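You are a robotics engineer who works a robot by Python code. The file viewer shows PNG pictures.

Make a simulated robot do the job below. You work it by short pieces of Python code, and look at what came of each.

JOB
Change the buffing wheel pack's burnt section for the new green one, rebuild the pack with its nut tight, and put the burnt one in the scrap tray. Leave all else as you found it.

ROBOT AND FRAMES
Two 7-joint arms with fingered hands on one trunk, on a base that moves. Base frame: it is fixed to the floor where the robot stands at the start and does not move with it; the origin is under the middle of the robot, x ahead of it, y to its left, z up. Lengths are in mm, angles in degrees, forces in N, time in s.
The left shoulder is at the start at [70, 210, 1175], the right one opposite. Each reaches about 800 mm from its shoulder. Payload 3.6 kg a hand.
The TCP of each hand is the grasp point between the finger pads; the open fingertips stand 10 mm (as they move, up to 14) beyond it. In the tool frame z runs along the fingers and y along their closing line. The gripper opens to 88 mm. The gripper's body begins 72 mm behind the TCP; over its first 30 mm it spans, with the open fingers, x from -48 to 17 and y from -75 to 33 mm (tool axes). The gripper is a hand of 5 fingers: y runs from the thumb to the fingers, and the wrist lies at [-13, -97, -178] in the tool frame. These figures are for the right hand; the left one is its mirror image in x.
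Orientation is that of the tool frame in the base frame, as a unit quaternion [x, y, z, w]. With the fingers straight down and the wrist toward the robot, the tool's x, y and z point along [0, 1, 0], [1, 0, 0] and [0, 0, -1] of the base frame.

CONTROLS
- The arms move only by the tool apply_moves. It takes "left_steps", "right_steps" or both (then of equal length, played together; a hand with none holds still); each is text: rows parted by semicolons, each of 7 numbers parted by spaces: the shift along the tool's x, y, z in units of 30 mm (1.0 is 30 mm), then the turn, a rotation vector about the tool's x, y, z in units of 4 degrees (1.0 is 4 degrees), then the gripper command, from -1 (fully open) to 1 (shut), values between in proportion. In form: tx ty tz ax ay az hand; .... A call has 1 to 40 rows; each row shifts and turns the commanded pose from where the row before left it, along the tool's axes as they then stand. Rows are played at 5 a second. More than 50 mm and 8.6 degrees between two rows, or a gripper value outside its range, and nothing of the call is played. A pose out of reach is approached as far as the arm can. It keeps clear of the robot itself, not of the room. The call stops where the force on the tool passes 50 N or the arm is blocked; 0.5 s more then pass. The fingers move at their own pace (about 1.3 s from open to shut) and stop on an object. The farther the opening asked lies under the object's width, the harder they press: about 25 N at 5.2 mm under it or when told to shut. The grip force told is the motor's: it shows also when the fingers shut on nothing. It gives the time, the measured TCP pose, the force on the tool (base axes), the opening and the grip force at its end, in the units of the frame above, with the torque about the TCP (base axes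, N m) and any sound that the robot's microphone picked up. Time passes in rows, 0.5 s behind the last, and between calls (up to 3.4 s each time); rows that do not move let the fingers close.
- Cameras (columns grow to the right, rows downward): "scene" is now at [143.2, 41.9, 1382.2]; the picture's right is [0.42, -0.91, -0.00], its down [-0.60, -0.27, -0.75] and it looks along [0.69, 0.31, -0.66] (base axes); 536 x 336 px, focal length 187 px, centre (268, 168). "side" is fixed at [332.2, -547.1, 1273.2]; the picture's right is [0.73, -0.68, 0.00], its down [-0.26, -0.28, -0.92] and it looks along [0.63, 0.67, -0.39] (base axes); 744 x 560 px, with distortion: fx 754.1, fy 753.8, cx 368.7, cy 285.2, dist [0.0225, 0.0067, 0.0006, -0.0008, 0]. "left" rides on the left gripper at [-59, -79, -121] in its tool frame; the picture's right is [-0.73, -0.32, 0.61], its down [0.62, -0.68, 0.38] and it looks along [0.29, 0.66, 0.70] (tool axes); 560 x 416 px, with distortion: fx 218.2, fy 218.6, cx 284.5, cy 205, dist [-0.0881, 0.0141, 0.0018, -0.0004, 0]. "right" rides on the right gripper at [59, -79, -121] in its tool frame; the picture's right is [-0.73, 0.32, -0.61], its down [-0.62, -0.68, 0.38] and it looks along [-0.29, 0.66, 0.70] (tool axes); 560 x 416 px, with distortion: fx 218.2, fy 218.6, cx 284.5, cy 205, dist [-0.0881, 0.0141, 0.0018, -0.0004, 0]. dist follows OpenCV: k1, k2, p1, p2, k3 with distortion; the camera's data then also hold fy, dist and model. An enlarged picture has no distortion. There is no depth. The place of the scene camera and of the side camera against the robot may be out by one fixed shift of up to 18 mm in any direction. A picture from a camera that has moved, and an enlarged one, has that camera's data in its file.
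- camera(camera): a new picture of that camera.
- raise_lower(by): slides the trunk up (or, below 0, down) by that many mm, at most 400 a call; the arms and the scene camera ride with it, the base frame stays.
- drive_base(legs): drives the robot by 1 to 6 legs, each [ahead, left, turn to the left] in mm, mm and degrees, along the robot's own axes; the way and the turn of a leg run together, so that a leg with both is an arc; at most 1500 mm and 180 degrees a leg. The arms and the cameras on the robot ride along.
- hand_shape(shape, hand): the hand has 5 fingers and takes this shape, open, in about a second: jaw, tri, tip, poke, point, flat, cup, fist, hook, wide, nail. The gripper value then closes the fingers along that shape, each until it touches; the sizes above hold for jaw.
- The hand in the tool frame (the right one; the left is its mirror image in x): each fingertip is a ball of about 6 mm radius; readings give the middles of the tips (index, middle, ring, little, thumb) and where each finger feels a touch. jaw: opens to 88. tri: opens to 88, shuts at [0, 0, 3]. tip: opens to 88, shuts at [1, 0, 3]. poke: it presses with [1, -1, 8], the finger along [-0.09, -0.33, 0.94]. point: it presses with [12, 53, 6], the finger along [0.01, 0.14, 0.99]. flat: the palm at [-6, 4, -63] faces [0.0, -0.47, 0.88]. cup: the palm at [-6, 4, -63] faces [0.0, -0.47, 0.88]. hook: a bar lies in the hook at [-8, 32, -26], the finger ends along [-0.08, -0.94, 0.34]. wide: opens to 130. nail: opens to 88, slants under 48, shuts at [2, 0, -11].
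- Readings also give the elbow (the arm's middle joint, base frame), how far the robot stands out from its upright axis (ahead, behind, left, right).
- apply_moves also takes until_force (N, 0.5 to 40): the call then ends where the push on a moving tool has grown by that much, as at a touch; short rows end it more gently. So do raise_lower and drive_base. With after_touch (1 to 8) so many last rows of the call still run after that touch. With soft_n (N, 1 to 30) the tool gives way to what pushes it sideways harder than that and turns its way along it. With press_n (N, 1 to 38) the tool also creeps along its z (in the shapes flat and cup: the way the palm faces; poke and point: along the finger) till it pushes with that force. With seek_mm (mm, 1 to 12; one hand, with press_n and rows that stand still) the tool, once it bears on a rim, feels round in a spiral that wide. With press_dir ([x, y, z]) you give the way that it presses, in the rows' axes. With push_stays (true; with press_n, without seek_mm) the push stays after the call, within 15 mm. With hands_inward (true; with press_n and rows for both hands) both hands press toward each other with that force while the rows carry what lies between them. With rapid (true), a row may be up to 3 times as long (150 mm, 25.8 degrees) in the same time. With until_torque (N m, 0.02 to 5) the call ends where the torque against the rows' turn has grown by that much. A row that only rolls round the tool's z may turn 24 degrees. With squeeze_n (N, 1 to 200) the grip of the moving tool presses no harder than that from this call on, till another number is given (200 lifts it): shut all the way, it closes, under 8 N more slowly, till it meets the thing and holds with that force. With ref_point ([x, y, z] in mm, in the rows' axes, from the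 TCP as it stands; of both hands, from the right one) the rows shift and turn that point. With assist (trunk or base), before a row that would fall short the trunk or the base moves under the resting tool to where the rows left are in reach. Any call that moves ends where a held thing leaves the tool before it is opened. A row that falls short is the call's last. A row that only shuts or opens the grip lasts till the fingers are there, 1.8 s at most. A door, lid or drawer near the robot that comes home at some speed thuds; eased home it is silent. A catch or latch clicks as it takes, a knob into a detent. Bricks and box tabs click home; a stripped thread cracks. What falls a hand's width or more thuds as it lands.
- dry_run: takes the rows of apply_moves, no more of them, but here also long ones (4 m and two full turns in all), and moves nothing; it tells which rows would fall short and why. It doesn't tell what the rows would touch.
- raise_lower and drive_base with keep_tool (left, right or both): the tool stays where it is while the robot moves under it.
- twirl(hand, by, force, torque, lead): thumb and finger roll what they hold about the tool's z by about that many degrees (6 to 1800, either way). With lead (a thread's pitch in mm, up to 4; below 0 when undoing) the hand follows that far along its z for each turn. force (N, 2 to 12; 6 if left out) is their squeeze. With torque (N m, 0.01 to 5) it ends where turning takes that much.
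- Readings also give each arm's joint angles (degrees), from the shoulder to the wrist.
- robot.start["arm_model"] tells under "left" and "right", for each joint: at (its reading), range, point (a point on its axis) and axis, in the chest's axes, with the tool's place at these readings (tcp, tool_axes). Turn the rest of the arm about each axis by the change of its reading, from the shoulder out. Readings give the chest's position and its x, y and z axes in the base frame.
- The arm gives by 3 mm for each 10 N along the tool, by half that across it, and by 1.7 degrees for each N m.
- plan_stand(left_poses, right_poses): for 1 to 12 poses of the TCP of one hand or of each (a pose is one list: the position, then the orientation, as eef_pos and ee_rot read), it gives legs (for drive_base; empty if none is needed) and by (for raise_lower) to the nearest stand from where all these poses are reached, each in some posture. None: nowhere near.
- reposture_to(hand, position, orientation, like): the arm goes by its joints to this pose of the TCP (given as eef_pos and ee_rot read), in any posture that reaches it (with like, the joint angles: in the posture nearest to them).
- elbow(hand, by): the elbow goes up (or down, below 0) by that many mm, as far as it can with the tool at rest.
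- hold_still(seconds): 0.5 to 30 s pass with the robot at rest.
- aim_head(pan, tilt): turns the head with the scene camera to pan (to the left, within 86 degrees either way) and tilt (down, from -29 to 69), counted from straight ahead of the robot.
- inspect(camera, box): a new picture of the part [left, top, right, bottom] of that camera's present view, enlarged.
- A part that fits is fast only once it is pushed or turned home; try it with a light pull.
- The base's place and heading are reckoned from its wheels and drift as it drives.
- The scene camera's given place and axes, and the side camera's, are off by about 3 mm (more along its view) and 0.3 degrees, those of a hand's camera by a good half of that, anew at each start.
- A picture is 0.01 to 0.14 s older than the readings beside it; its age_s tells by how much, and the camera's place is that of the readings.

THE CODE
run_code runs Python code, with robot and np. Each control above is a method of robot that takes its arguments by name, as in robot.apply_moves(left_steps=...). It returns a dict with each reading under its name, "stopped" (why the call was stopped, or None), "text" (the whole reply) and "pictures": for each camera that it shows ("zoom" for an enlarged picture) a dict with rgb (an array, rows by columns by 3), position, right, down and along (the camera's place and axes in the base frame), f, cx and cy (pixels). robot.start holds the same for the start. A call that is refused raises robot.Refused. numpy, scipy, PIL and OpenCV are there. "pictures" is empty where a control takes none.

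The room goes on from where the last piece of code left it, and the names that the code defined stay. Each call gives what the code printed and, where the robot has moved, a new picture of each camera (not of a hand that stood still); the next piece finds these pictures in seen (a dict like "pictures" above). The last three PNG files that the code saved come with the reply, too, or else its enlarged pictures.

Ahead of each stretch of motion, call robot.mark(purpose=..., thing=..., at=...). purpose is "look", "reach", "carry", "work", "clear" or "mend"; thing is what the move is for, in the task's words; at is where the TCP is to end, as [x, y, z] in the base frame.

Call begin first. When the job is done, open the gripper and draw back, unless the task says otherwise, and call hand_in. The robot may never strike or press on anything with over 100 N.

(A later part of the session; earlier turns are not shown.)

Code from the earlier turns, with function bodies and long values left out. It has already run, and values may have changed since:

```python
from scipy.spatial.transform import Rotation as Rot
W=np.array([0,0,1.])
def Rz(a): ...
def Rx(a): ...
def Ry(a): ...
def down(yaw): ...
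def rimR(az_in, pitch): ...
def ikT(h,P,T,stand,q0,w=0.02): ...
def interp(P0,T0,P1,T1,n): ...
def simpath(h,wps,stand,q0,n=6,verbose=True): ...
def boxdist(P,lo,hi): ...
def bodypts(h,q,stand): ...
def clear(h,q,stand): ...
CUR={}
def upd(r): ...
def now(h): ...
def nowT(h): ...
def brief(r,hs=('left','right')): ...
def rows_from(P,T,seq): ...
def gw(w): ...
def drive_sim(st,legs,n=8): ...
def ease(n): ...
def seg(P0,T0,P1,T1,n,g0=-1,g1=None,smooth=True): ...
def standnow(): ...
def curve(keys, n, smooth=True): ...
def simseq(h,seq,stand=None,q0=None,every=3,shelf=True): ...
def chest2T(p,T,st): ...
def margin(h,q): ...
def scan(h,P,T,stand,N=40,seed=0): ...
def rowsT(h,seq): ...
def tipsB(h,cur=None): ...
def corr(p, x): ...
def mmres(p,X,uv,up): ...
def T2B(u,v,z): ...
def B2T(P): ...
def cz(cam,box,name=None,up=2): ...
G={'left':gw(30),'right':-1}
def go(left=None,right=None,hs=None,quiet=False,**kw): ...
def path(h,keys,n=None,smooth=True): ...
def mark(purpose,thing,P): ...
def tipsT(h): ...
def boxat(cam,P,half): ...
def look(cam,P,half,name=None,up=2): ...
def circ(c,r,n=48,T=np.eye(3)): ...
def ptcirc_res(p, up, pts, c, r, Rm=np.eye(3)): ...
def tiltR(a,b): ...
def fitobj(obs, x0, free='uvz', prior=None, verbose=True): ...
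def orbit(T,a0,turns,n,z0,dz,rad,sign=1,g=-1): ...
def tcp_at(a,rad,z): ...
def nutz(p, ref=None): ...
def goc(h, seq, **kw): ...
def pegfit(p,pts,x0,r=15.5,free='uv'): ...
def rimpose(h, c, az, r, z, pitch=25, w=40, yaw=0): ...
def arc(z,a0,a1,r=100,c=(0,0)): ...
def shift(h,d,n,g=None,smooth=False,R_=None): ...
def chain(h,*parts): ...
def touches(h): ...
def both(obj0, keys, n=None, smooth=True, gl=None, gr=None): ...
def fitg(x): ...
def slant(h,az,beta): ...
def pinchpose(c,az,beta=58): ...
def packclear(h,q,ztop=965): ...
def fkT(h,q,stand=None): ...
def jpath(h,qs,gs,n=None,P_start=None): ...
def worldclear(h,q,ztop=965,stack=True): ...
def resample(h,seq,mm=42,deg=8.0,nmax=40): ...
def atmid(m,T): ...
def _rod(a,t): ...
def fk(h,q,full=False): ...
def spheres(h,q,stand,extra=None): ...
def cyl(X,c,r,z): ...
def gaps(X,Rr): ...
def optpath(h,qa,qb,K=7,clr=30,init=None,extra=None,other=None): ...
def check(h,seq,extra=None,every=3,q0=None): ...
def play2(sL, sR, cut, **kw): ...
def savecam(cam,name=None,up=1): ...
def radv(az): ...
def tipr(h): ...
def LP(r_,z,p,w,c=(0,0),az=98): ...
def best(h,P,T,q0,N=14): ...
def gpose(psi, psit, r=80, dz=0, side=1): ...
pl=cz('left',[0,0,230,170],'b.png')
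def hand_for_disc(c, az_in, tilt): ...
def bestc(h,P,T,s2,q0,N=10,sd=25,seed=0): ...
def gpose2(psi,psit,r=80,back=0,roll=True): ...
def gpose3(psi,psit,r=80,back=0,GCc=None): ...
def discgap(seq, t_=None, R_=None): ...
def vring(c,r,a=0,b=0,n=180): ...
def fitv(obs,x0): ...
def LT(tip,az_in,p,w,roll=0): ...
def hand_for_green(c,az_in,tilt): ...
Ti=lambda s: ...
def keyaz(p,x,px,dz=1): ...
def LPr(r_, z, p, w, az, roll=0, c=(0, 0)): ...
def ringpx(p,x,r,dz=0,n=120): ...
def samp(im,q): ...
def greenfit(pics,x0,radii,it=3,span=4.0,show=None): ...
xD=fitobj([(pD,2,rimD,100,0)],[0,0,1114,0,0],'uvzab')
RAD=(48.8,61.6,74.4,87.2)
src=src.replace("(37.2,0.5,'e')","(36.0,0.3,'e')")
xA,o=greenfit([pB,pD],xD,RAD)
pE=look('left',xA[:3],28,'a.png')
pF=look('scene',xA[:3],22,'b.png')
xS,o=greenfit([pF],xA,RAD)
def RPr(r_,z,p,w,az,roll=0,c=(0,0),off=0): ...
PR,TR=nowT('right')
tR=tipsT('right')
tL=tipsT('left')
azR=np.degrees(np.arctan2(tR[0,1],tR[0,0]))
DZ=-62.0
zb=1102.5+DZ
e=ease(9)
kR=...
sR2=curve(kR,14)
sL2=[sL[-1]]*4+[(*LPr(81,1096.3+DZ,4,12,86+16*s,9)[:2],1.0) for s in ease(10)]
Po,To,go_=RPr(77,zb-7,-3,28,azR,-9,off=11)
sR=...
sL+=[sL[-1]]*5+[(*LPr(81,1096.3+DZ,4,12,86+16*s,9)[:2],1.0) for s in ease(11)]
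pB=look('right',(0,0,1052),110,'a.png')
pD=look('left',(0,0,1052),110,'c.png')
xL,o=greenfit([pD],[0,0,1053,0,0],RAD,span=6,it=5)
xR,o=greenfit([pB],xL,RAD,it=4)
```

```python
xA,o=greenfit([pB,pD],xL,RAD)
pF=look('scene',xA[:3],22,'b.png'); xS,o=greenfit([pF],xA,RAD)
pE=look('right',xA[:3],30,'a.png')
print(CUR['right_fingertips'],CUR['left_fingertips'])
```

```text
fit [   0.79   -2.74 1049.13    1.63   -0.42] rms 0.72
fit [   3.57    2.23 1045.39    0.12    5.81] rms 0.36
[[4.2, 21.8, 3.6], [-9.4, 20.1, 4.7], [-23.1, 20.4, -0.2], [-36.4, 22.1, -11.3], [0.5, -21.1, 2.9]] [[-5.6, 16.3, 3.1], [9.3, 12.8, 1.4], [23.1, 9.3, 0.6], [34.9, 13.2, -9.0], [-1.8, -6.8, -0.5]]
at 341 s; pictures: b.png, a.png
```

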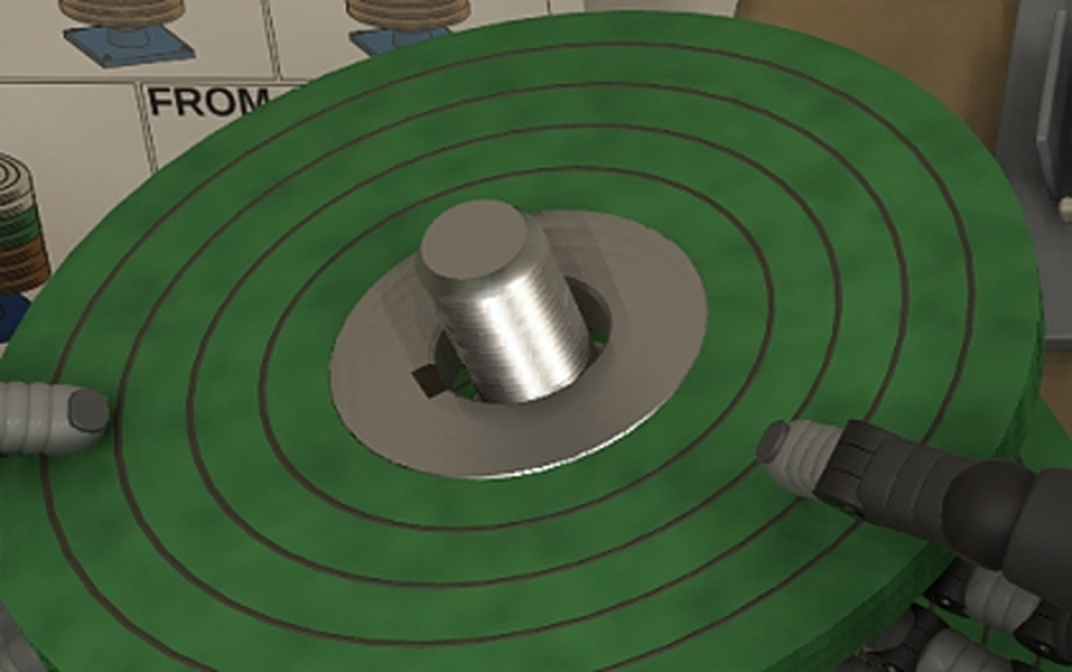

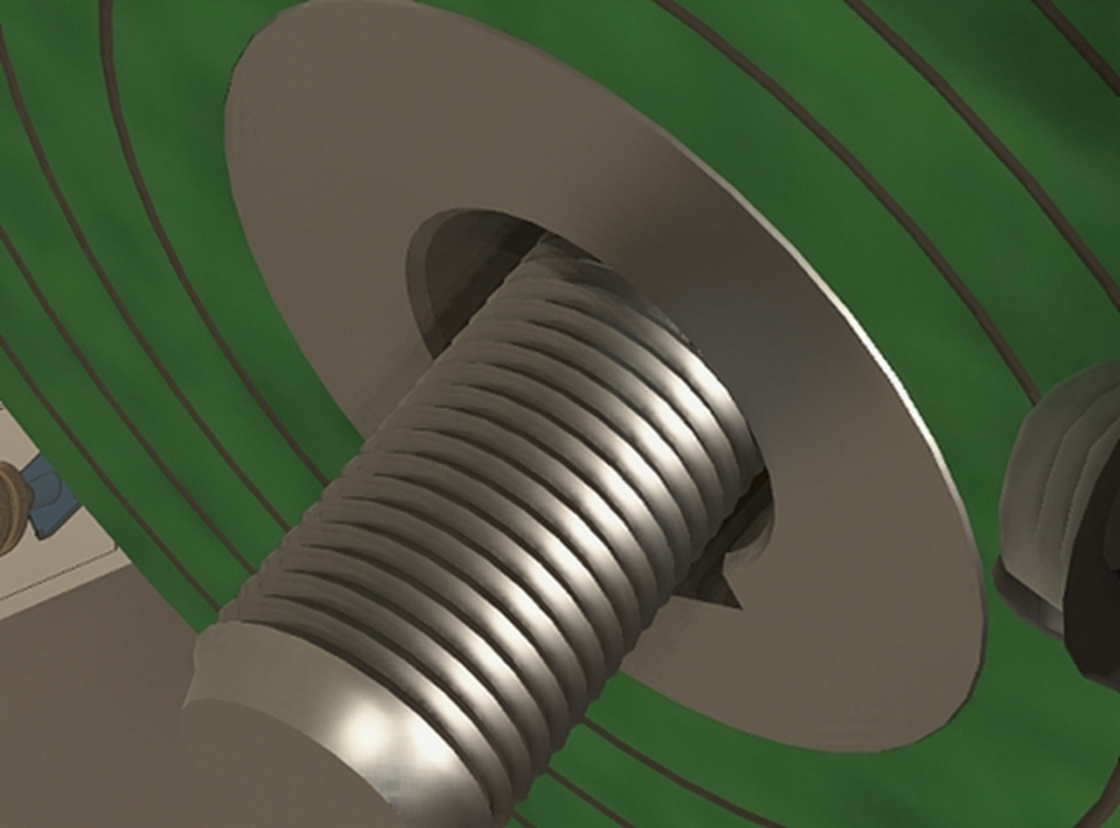

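```python
x0=xS-[2.5,0.5,0,0,0]
xL,o=greenfit([pD],x0,RAD,it=5); print([len(a[2]) for a in o]); xR,o=greenfit([pB],x0,RAD,it=5,show='a.png'); print([len(a[2]) for a in o])
xS,o=greenfit([pF],xS,RAD,it=4); print(keyaz(pF,xS,(421,385),0.3))
```

```text
fit [   0.93   -1.21 1043.83    0.44    6.  ] rms 0.29
[53, 39, 38, 35, 32]
fit [   2.56    3.04 1044.52    0.53    6.26] rms 0.29
[51, 34, 34, 34, 33]
fit [   3.76    2.49 1044.74    0.26    6.13] rms 0.27
(128.5, 20.4)
at 341 s; pictures: a.png
```

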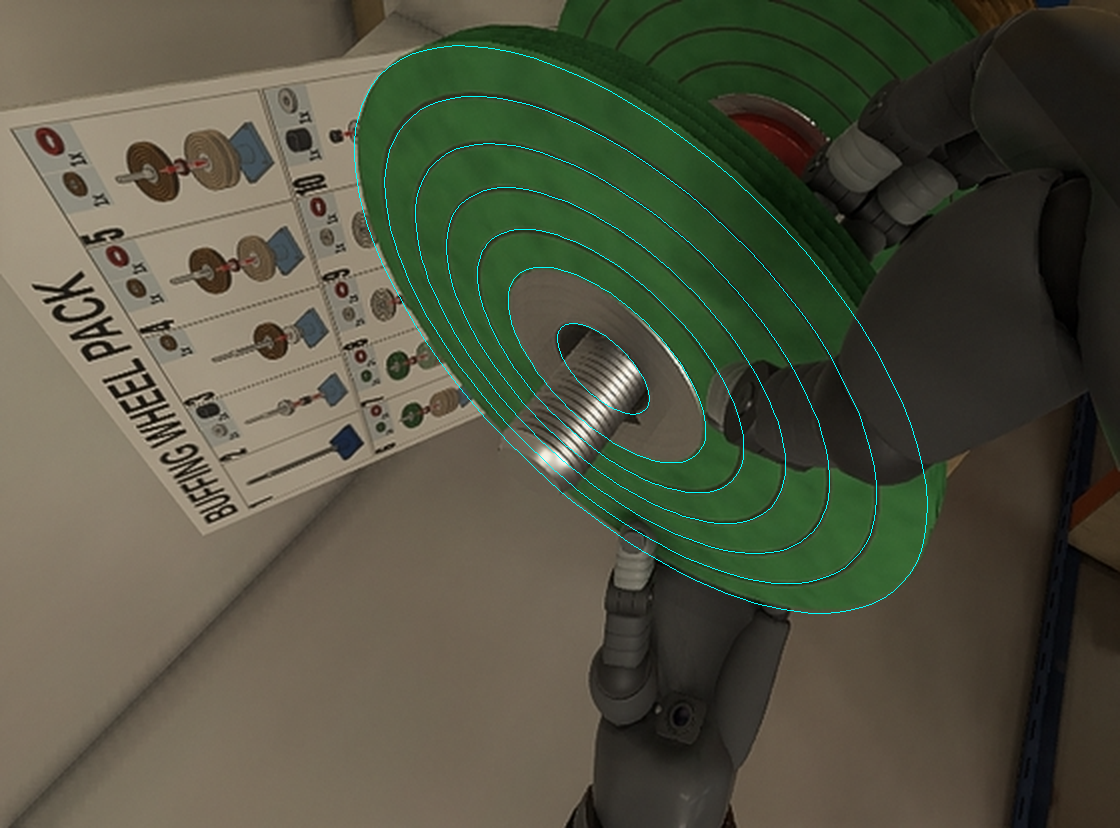

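```python
PR,TR=nowT('right'); PL,TL=nowT('left'); tL=tipsT('left'); azL=np.degrees(np.arctan2(tL[0,1],tL[0,0])); print(azL)
Pc=PR+TR[:,1]*6.5+W*0.5
sR=[(p,t,g) for (p,t,_),g in zip(seg(PR,TR,Pc,TR,3,smooth=False),(gw(18),gw(10),1.0))]+[(Pc,TR,1.0)]*4
c0=np.array([2.0,1.5,1037.5]); c1=np.array([0.3,0,1041.0])
for s in ease(13):
    Rm=Rz(51.5*s); Tq=Rm@TR@Rz(-2.5*s); sR.append((c0+(c1-c0)*s+Rm@(Pc-c0),Tq,1.0))
sL=[(PL,TL,1.0)]*4
k1=LPr(83,1029.5,5,28,azL,8); k2=LPr(86,1028.5,14,34,99,0)
print(k1[0]-PL)
sL+=seg(PL,TL,k1[0],k1[1],3,gw(12),k1[2],smooth=False)+seg(k1[0],k1[1],k2[0],k2[1],13,k1[2],k2[2])
check('right',sR,every=5); check('left',sL,every=10)
mark('work','green section',sR[-1][0])
r=go(sL,sR)
print(tipr('left'),tipr('right'))
pB=look('right',(0,0,1048),110,'a.png'); pF=look('scene',(0,0,1048),22,'b.png'); pD=look('left',(0,0,1048),110,'c.png')
def fit3(pics,x0):
    out=[]
    for p in pics:
        best=None
        for da,db in ((0,0),(4,0),(-4,0),(0,4),(0,-4)):
            try:
                import io,contextlib
                with contextlib.redirect_stdout(io.StringIO()): x,o=greenfit([p],np.array(x0,float)+[0,0,0,da,db],RAD,it=4)
                Rm=tiltR(x[3],x[4]); res=np.concatenate([ptcirc_res(a[0],1,a[2],x[:3]+Rm[:,2]*a[4],a[3],Rm) for a in o]); sc=(np.abs(res)<0.5).sum()
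                if best is None or sc>best[0]: best=(sc,x,np.sqrt(np.mean(res**2)))
            except Exception as e: pass
        print(best[0],np.round(best[1],1),round(best[2],2)); out.append(best[1])
    return out
xs3=fit3([pB,pD,pF],[1,0,1047,0,0])
```

```text
100.18037760289965
[0.39 0.42 2.37]
4 [ -42.  -73. 1044.] e 0.0 q [  55.   22.  -86.  115. -155.   57.   33.] dq 0 gap 37 (0, 15)
9 [ -32.  -78. 1044.] e 0.0 q [  59.   25.  -87.  113. -146.   48.   24.] dq 5 gap 38 (0, 15)
14 [   7.  -86. 1046.] e 0.0 q [ 67.  24. -87.  91. -86.  39. -48.] dq 17 gap 39 (0, 15)
19 [  32.  -81. 1047.] e 0.0 q [ 66.  14. -79.  67. -69.  59. -82.] dq 1 gap 40 (0, 15)
9 [ -22.   81. 1049.] e 0.0 q [ 30.  79. -49. 101. 124. -51.  96.] dq 1 gap 39 (7, 4)
19 [ -18.   81. 1051.] e 0.0 q [ 38.  76. -50. 100. 114. -62. 111.] dq 0 gap 44 (1, 12)
t 346.1 stopped: None
left T [ -18.8   80.2 1051.2] z [ 0.21 -0.95 -0.24] y [-0.05  0.23 -0.97] F [-0.46 -0.63 -0.6 ] M [ 0.01 -0.02  0.01] w 34.7 gf 0.0
   q [37.1, 76.9, -49.9, 100.9, 114.0, -61.6, 110.4] elb [-344.  299. 1242.]
right T [  30.8  -79.8 1048.4] z [-0.39  0.92 -0.07] y [ 0.21  0.01 -0.98] F [-0.17  0.27  0.1 ] M [-0.03 -0.01 -0.03] w 13.4 gf 24.8
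   q [70.1, 15.0, -85.7, 68.5, -62.0, 54.8, -82.9] elb [-127. -467. 1202.]
  > left_touch: [-, -, [23.5, 19.3, -0.4], -, -]
  > right_touch: [[8.2, 12.3, 2.9], [-7.9, 9.8, 1.9], [-22.4, 6.8, -0.3], -, [1.3, -2.8, 1.4]]
  > left joints allow a turn about the tool's z of: [50.0, -30.0]
  > right joints allow a turn about the tool's z of: [30.0, -70.0]
(array([ 84.6,  85.7,  91.8, 104.1,  75.4]), array([1028.5, 1028. , 1027.5, 1029.6, 1073.4])) (array([ 83.6,  83.1,  89.2, 104.3,  84.2]), array([1035.8, 1033.4, 1033.5, 1030.6, 1055.5]))
185 [   3.1    2.7 1049.2   -0.9   -2.3] 0.28
195 [   3.6   -0.2 1047.6   -0.7   -2.4] 0.29
265 [   5.8    2.2 1048.4   -0.9   -2.3] 0.27
at 346 s; pictures: scene, right, left, side, a.png, b.png, c.png
```

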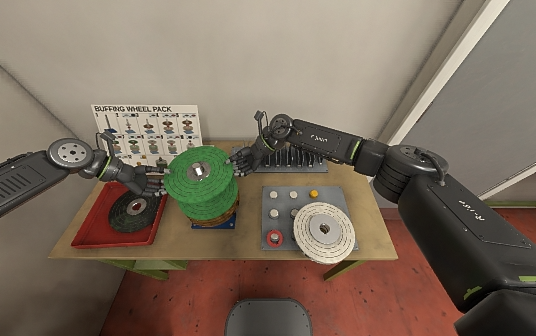

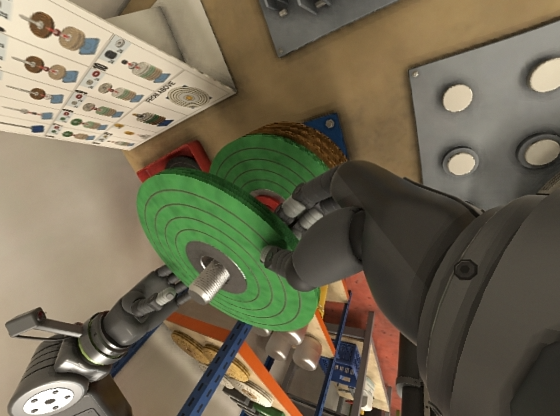

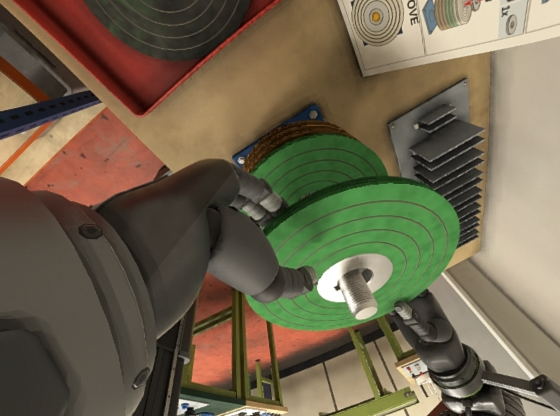

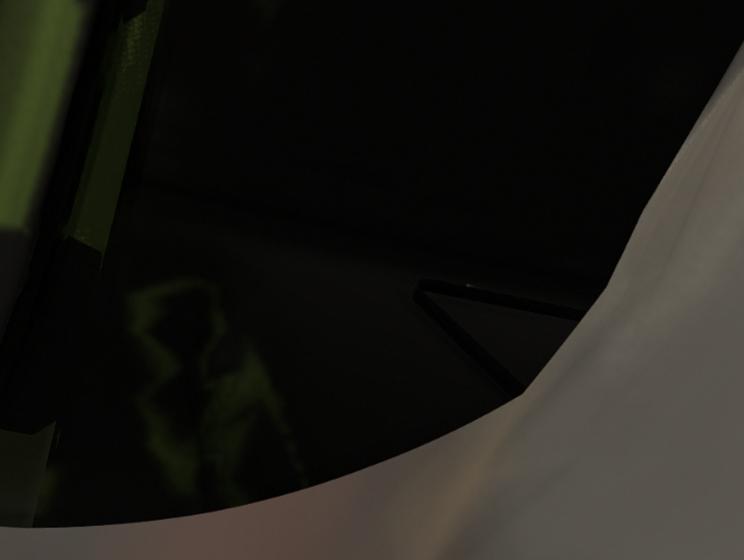

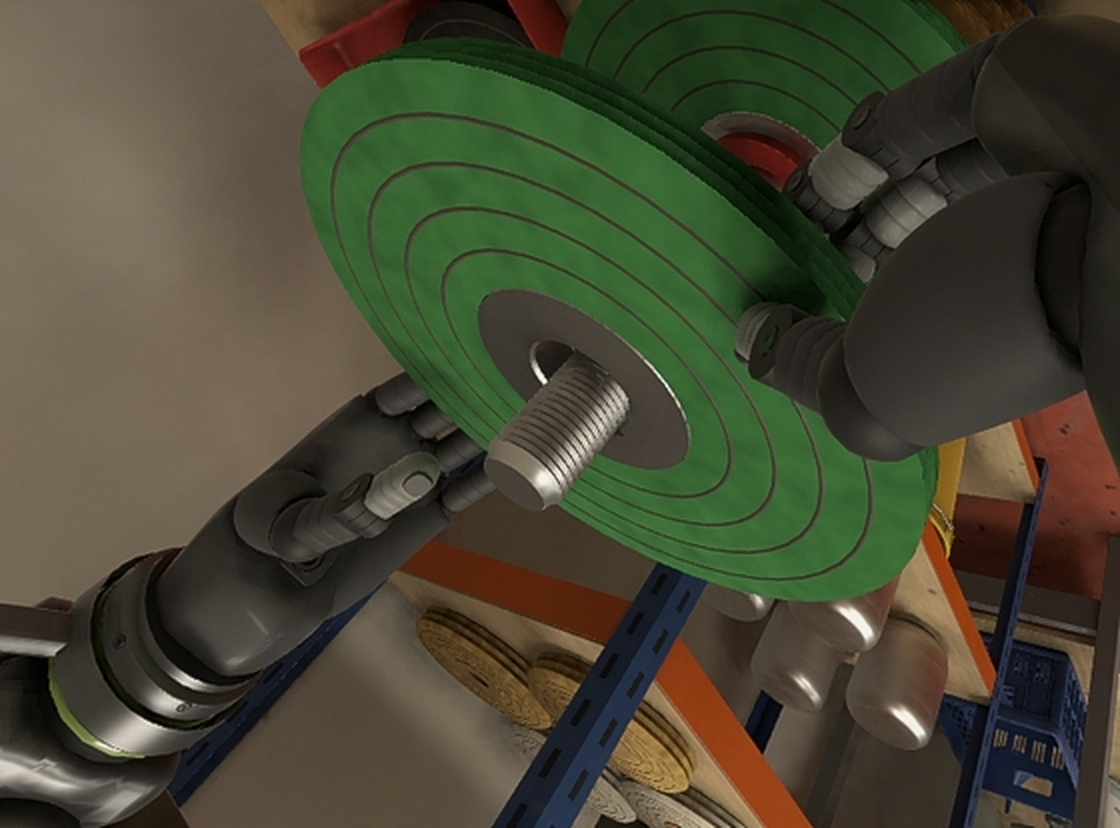

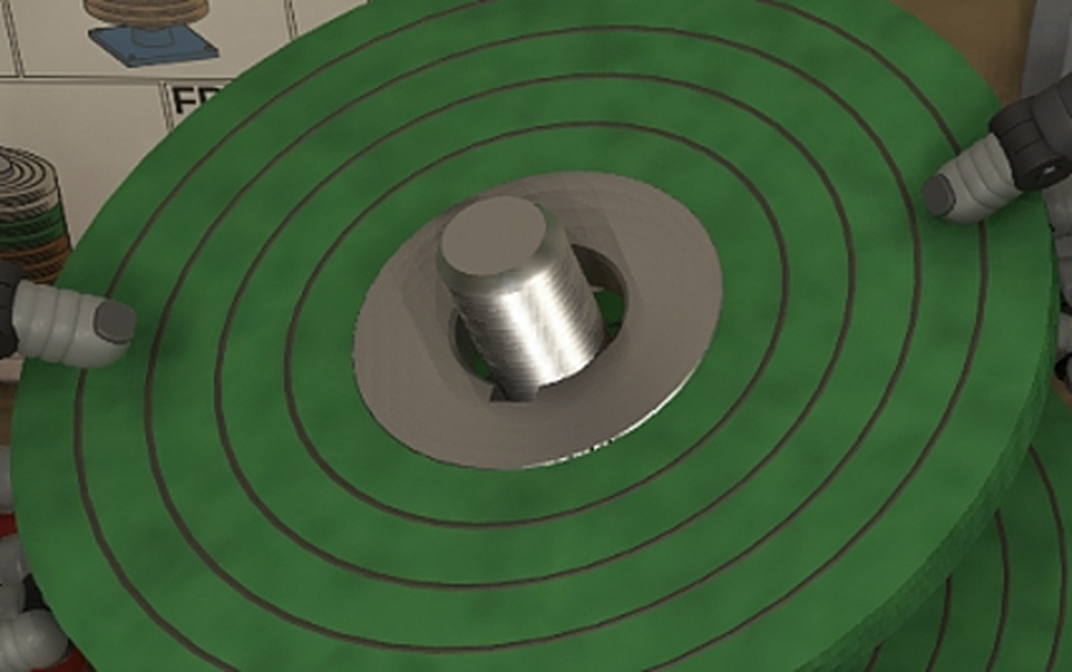

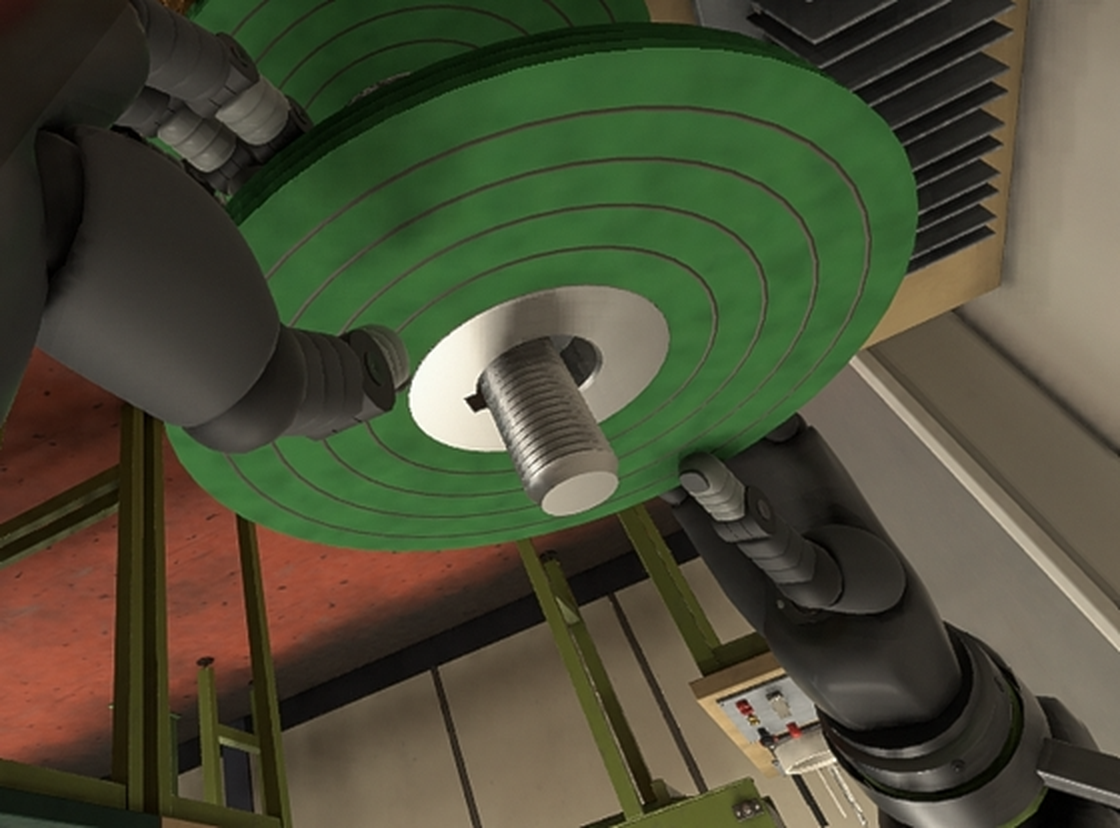

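```python
pF2=look('scene',(0,0,1048),10,'a.png'); pE=look('left',(0,0,1048),30,'b.png')
print(keyaz(pF,xs3[2],(512.5,402),0.3),keyaz(pF,xs3[2],(489,402),0.3),keyaz(pF,xs3[2],(536,402),0.3),keyaz(pD,xs3[1],(468,405),0.3))
print(keyaz(pl if False else pF,xs3[2],(512.5,402),1.0))
```

```text
(178.6, 20.7) (166.2, 21.3) (-168.9, 21.1) (176.5, 20.5)
(179.5, 21.1)
at 346 s; pictures: a.png, b.png
```

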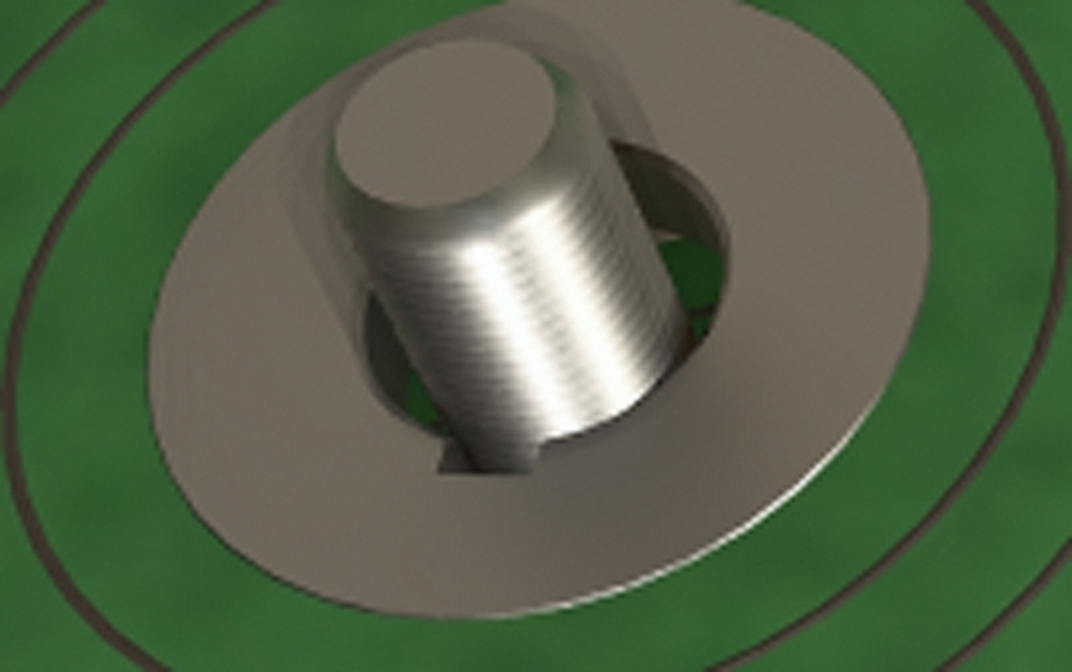

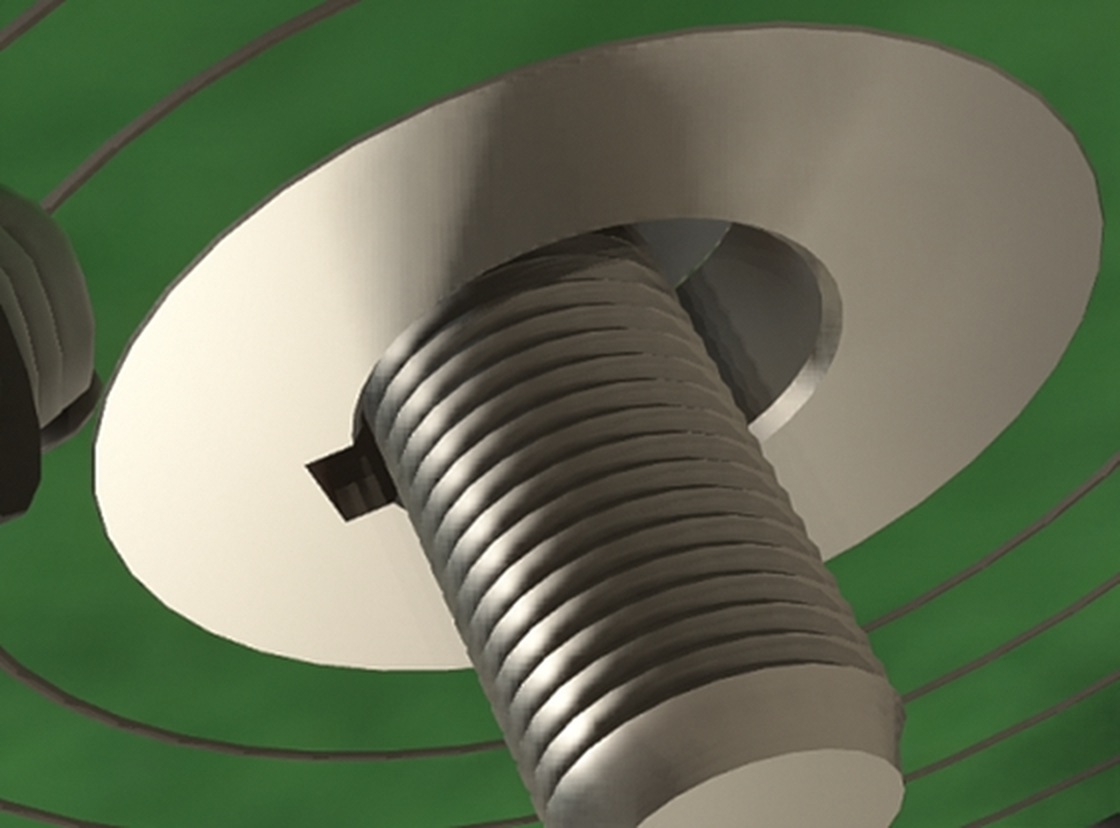

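```python
print(keyaz(pE,xs3[1],(325.5,493),0.3))
PR,TR=nowT('right'); PL,TL=nowT('left')
c0=np.array([3.2,1.5,1041.5]); Rc=Rz(1.5)@tiltR(-0.9,-2.3).T
P1=np.array([0.3,0.3,1040.5])+Rc@(PR-c0); T1=Rc@TR
sR=seg(PR,TR,P1,T1,3,1.0,1.0,smooth=False)+seg(P1,T1,P1-W*25,T1,7,1.0,1.0,smooth=False)
sL=chain('left',((-2.5,-1,0.3),3),((0,0,-25),7))
mark('carry','green section',sR[-1][0])
r=go(sL,sR,until_force=6)
print(tipr('left'),tipr('right'))
pB=look('right',(0,0,1022),110,'a.png'); pF=look('scene',(0,0,1022),22,'b.png'); pD=look('left',(0,0,1022),110,'c.png')
xs3=fit3([pB,pF],[0,0,1023,0,0])
```

```text
(177.3, 20.4)
t 348.6 stopped: None
left T [ -20.2   79.6 1023.7] z [ 0.21 -0.95 -0.24] y [-0.05  0.23 -0.97] F [-0.75  0.95 -0.9 ] M [-0.01 -0.03  0.  ] w 34.8 gf 0.1
   q [34.6, 75.6, -50.9, 99.4, 113.4, -59.1, 108.0] elb [-341.  295. 1236.]
right T [  30.8  -79.1 1020. ] z [-0.42  0.91 -0.04] y [ 0.17  0.03 -0.98] F [0.1  0.02 0.7 ] M [-0.02  0.    0.03] w 13.4 gf 25.1
   q [66.5, 12.0, -84.4, 61.0, -59.9, 57.8, -89.6] elb [-129. -452. 1187.]
  > left_touch: [[-5.3, 18.2, 2.4], -, -, -, -]
  > right_touch: [[4.8, 11.9, 3.4], [-8.1, 8.7, 2.6], [-21.0, 4.7, -0.1], -, [-0.4, -3.6, 0.7]]
  > left joints allow a turn about the tool's z of: [50.0, -30.0]
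  > right joints allow a turn about the tool's z of: [20.0, -70.0]
(array([ 84.8,  85.5,  91.5, 104.3,  75.1]), array([1001. , 1000.5, 1001. , 1002.1, 1045.9])) (array([ 81.7,  83.7,  88.5, 104. ,  84.2]), array([1006.5, 1007.1, 1005.4, 1002.8, 1026.7]))
179 [  -0.5    0.1 1022.1   -1.5    1.4] 0.3
255 [   1.8    1.2 1021.4   -1.6    1.4] 0.28
at 349 s; pictures: scene, right, left, side, a.png, b.png, c.png
```

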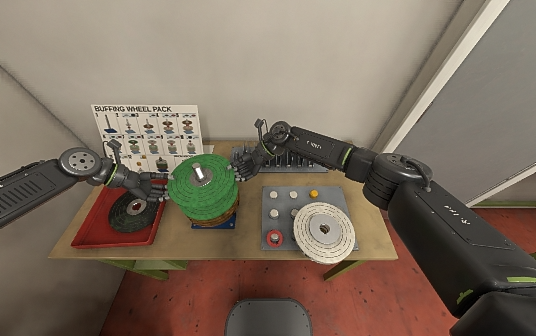

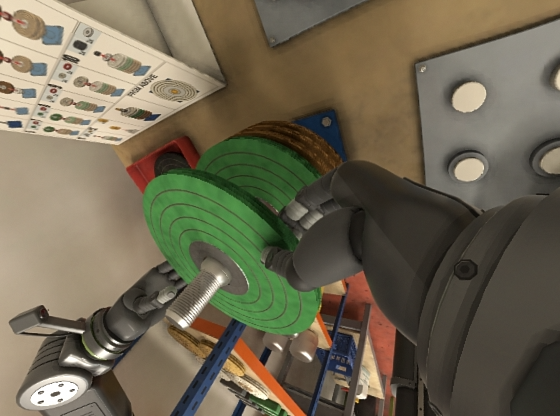

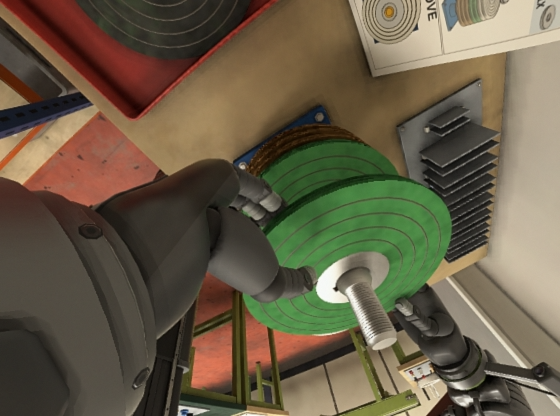

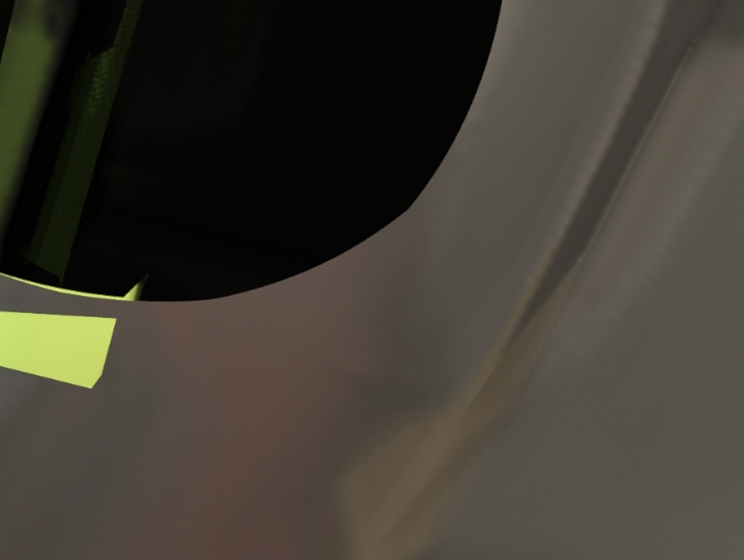

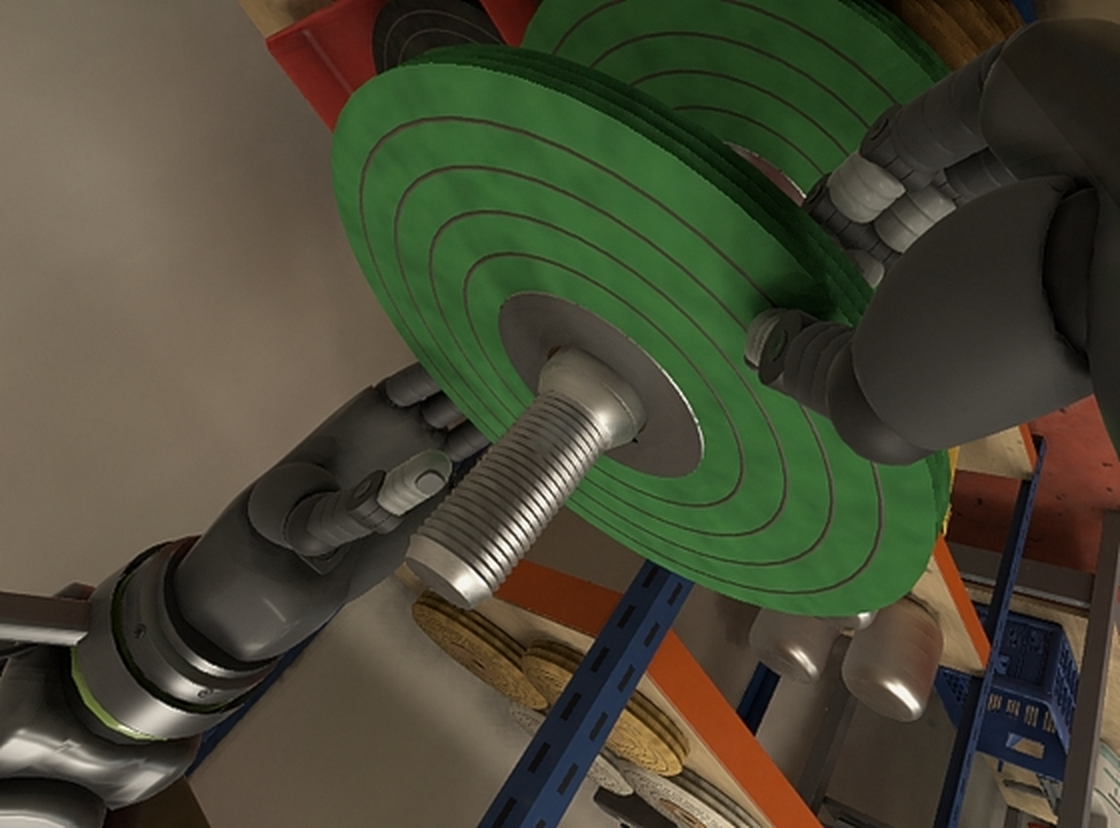

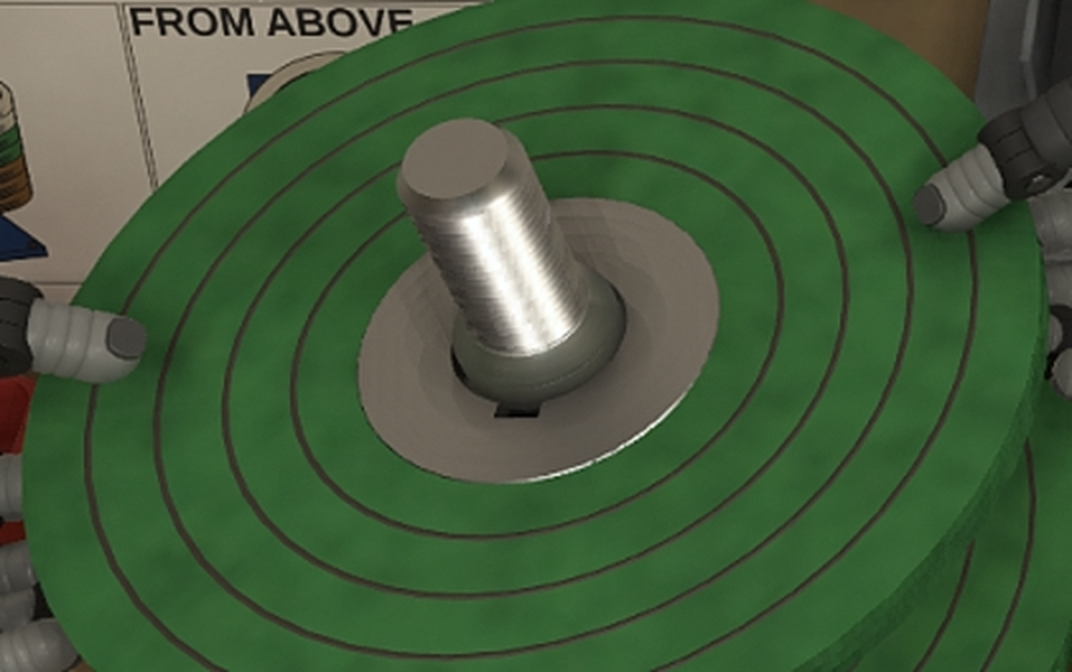

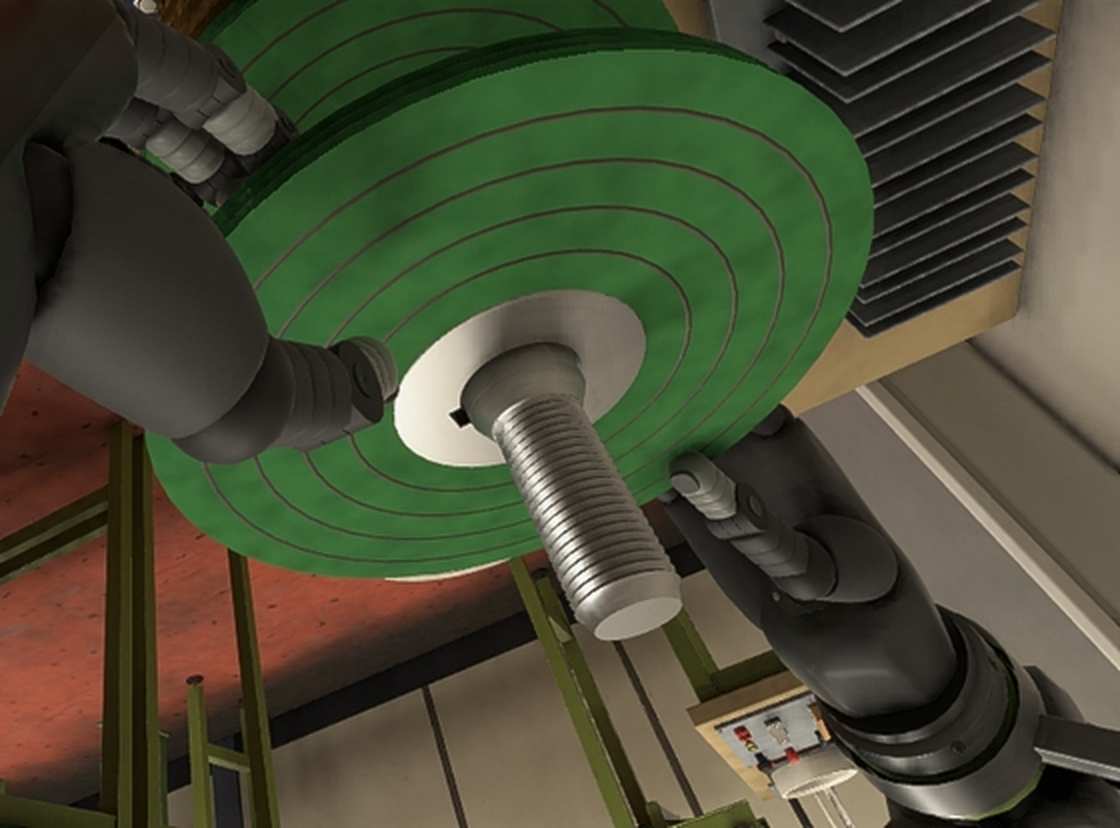

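```python
PR,TR=nowT('right'); PL,TL=nowT('left'); tR=tipsT('right'); tL=tipsT('left')
azR=np.degrees(np.arctan2(tR[0,1],tR[0,0])); azL=np.degrees(np.arctan2(tL[0,1],tL[0,0])); print(azR,azL)
k1=RPr(83,1003.5,5,28,azR,-7); print(k1[0]-PR,np.degrees(Rot.from_matrix(k1[1]@TR.T).magnitude()))
sR=seg(PR,TR,k1[0],k1[1],3,gw(12),k1[2],smooth=False); sL=[(PL,TL,G['left'])]*3
for s in ease(12):
    sR.append(RPr(83+10*s,1003.5+(954-1003.5)*s,5+25*s,28+12*s,azR-4*s,-7*max(0,1-2*s)))
    sL.append(LPr(85+8*s,1001+(954.5-1001)*s,14+16*s,34+6*s,azL-4*s,0))
for r_,z in ((97,952.5),(102,951),(108,950),(118,950)):
    sR.append(RPr(r_,z,30,40,azR-4,0)); sL.append(LPr(r_,z+0.5,30,40,azL-4,0))
check('right',sR,every=6); check('left',sL,every=6)
mark('carry','green section',sR[-5][0])
r=go(sL,sR)
print(tipr('left'),tipr('right'))
pB=look('right',(0,0,964),110,'a.png'); pF=look('scene',(0,0,964),22,'b.png'); pD=look('left',(0,0,964),110,'c.png')
xs3=fit3([pB,pF],[0,0,964,0,0])
```

```text
-64.15624583134776 100.29098341259825
[-1.01  0.77  2.4 ] 4.518758713546695
5 [  30.  -78. 1016.] e 0.0 q [ 70.  12. -89.  63. -63.  57. -78.] dq 2 gap 12 (0, 14)
11 [ 27. -78. 985.] e 0.0 q [  77.    6. -100.   64.  -73.   58.  -59.] dq 2 gap -9 (0, 13)
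17 [ 32. -92. 973.] e 0.0 q [  78.    7. -102.   64.  -75.   59.  -57.] dq 0 gap 7 (0, 13)
18 [  36. -101.  973.] e 0.0 q [  78.    8. -102.   65.  -75.   59.  -58.] dq 1 gap 17 (0, 13)
5 [ -18.   80. 1016.] e 0.0 q [ 36.  74. -52.  99. 109. -60. 112.] dq 1 gap 15 (0, 13)
11 [-14.  81. 985.] e 0.0 q [ 40.  70. -56.  98.  95. -66. 118.] dq 2 gap -8 (0, 13)
17 [-15.  96. 974.] e 0.0 q [ 40.  69. -56.  96.  94. -66. 116.] dq 1 gap 7 (0, 13)
18 [-16. 106. 974.] e 0.0 q [ 40.  70. -56.  95.  95. -66. 115.] dq 1 gap 17 (0, 13)
t 353.0 stopped: None
left T [-17.7 104.5 973.8] z [ 0.15 -0.85 -0.5 ] y [-0.09  0.49 -0.87] F [ 0.24 -0.56 -0.2 ] M [-0.02 -0.01  0.01] w 38.7 gf 0.0
   q [38.9, 70.4, -55.6, 95.5, 94.6, -66.2, 114.8] elb [-326.  288. 1221.]
right T [  38.3 -100.8  974.2] z [-0.28  0.82 -0.5 ] y [ 0.16 -0.47 -0.87] F [ 0.39 -0.32  0.  ] M [-0.02  0.    0.02] w 39.3 gf 0.0
   q [78.1, 7.5, -102.8, 64.2, -74.4, 58.3, -58.3] elb [-114. -430. 1241.]
  > left joints allow a turn about the tool's z of: [60.0, -50.0]
  > right joints allow a turn about the tool's z of: [30.0, -150.0]
(array([115.9, 116.9, 121.5, 133.4,  90.1]), array([949.4, 949.1, 951.3, 954.2, 995.1])) (array([117.1, 117.3, 122.5, 134.6,  93.2]), array([950.3, 950. , 952.2, 955.7, 995.6]))
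209 [ -0.6   0.4 965.1   0.    0.1] 0.31
245 [  1.3   0.2 962.9  -0.1   0. ] 0.29
at 353 s; pictures: scene, right, left, side, a.png, b.png, c.png
```

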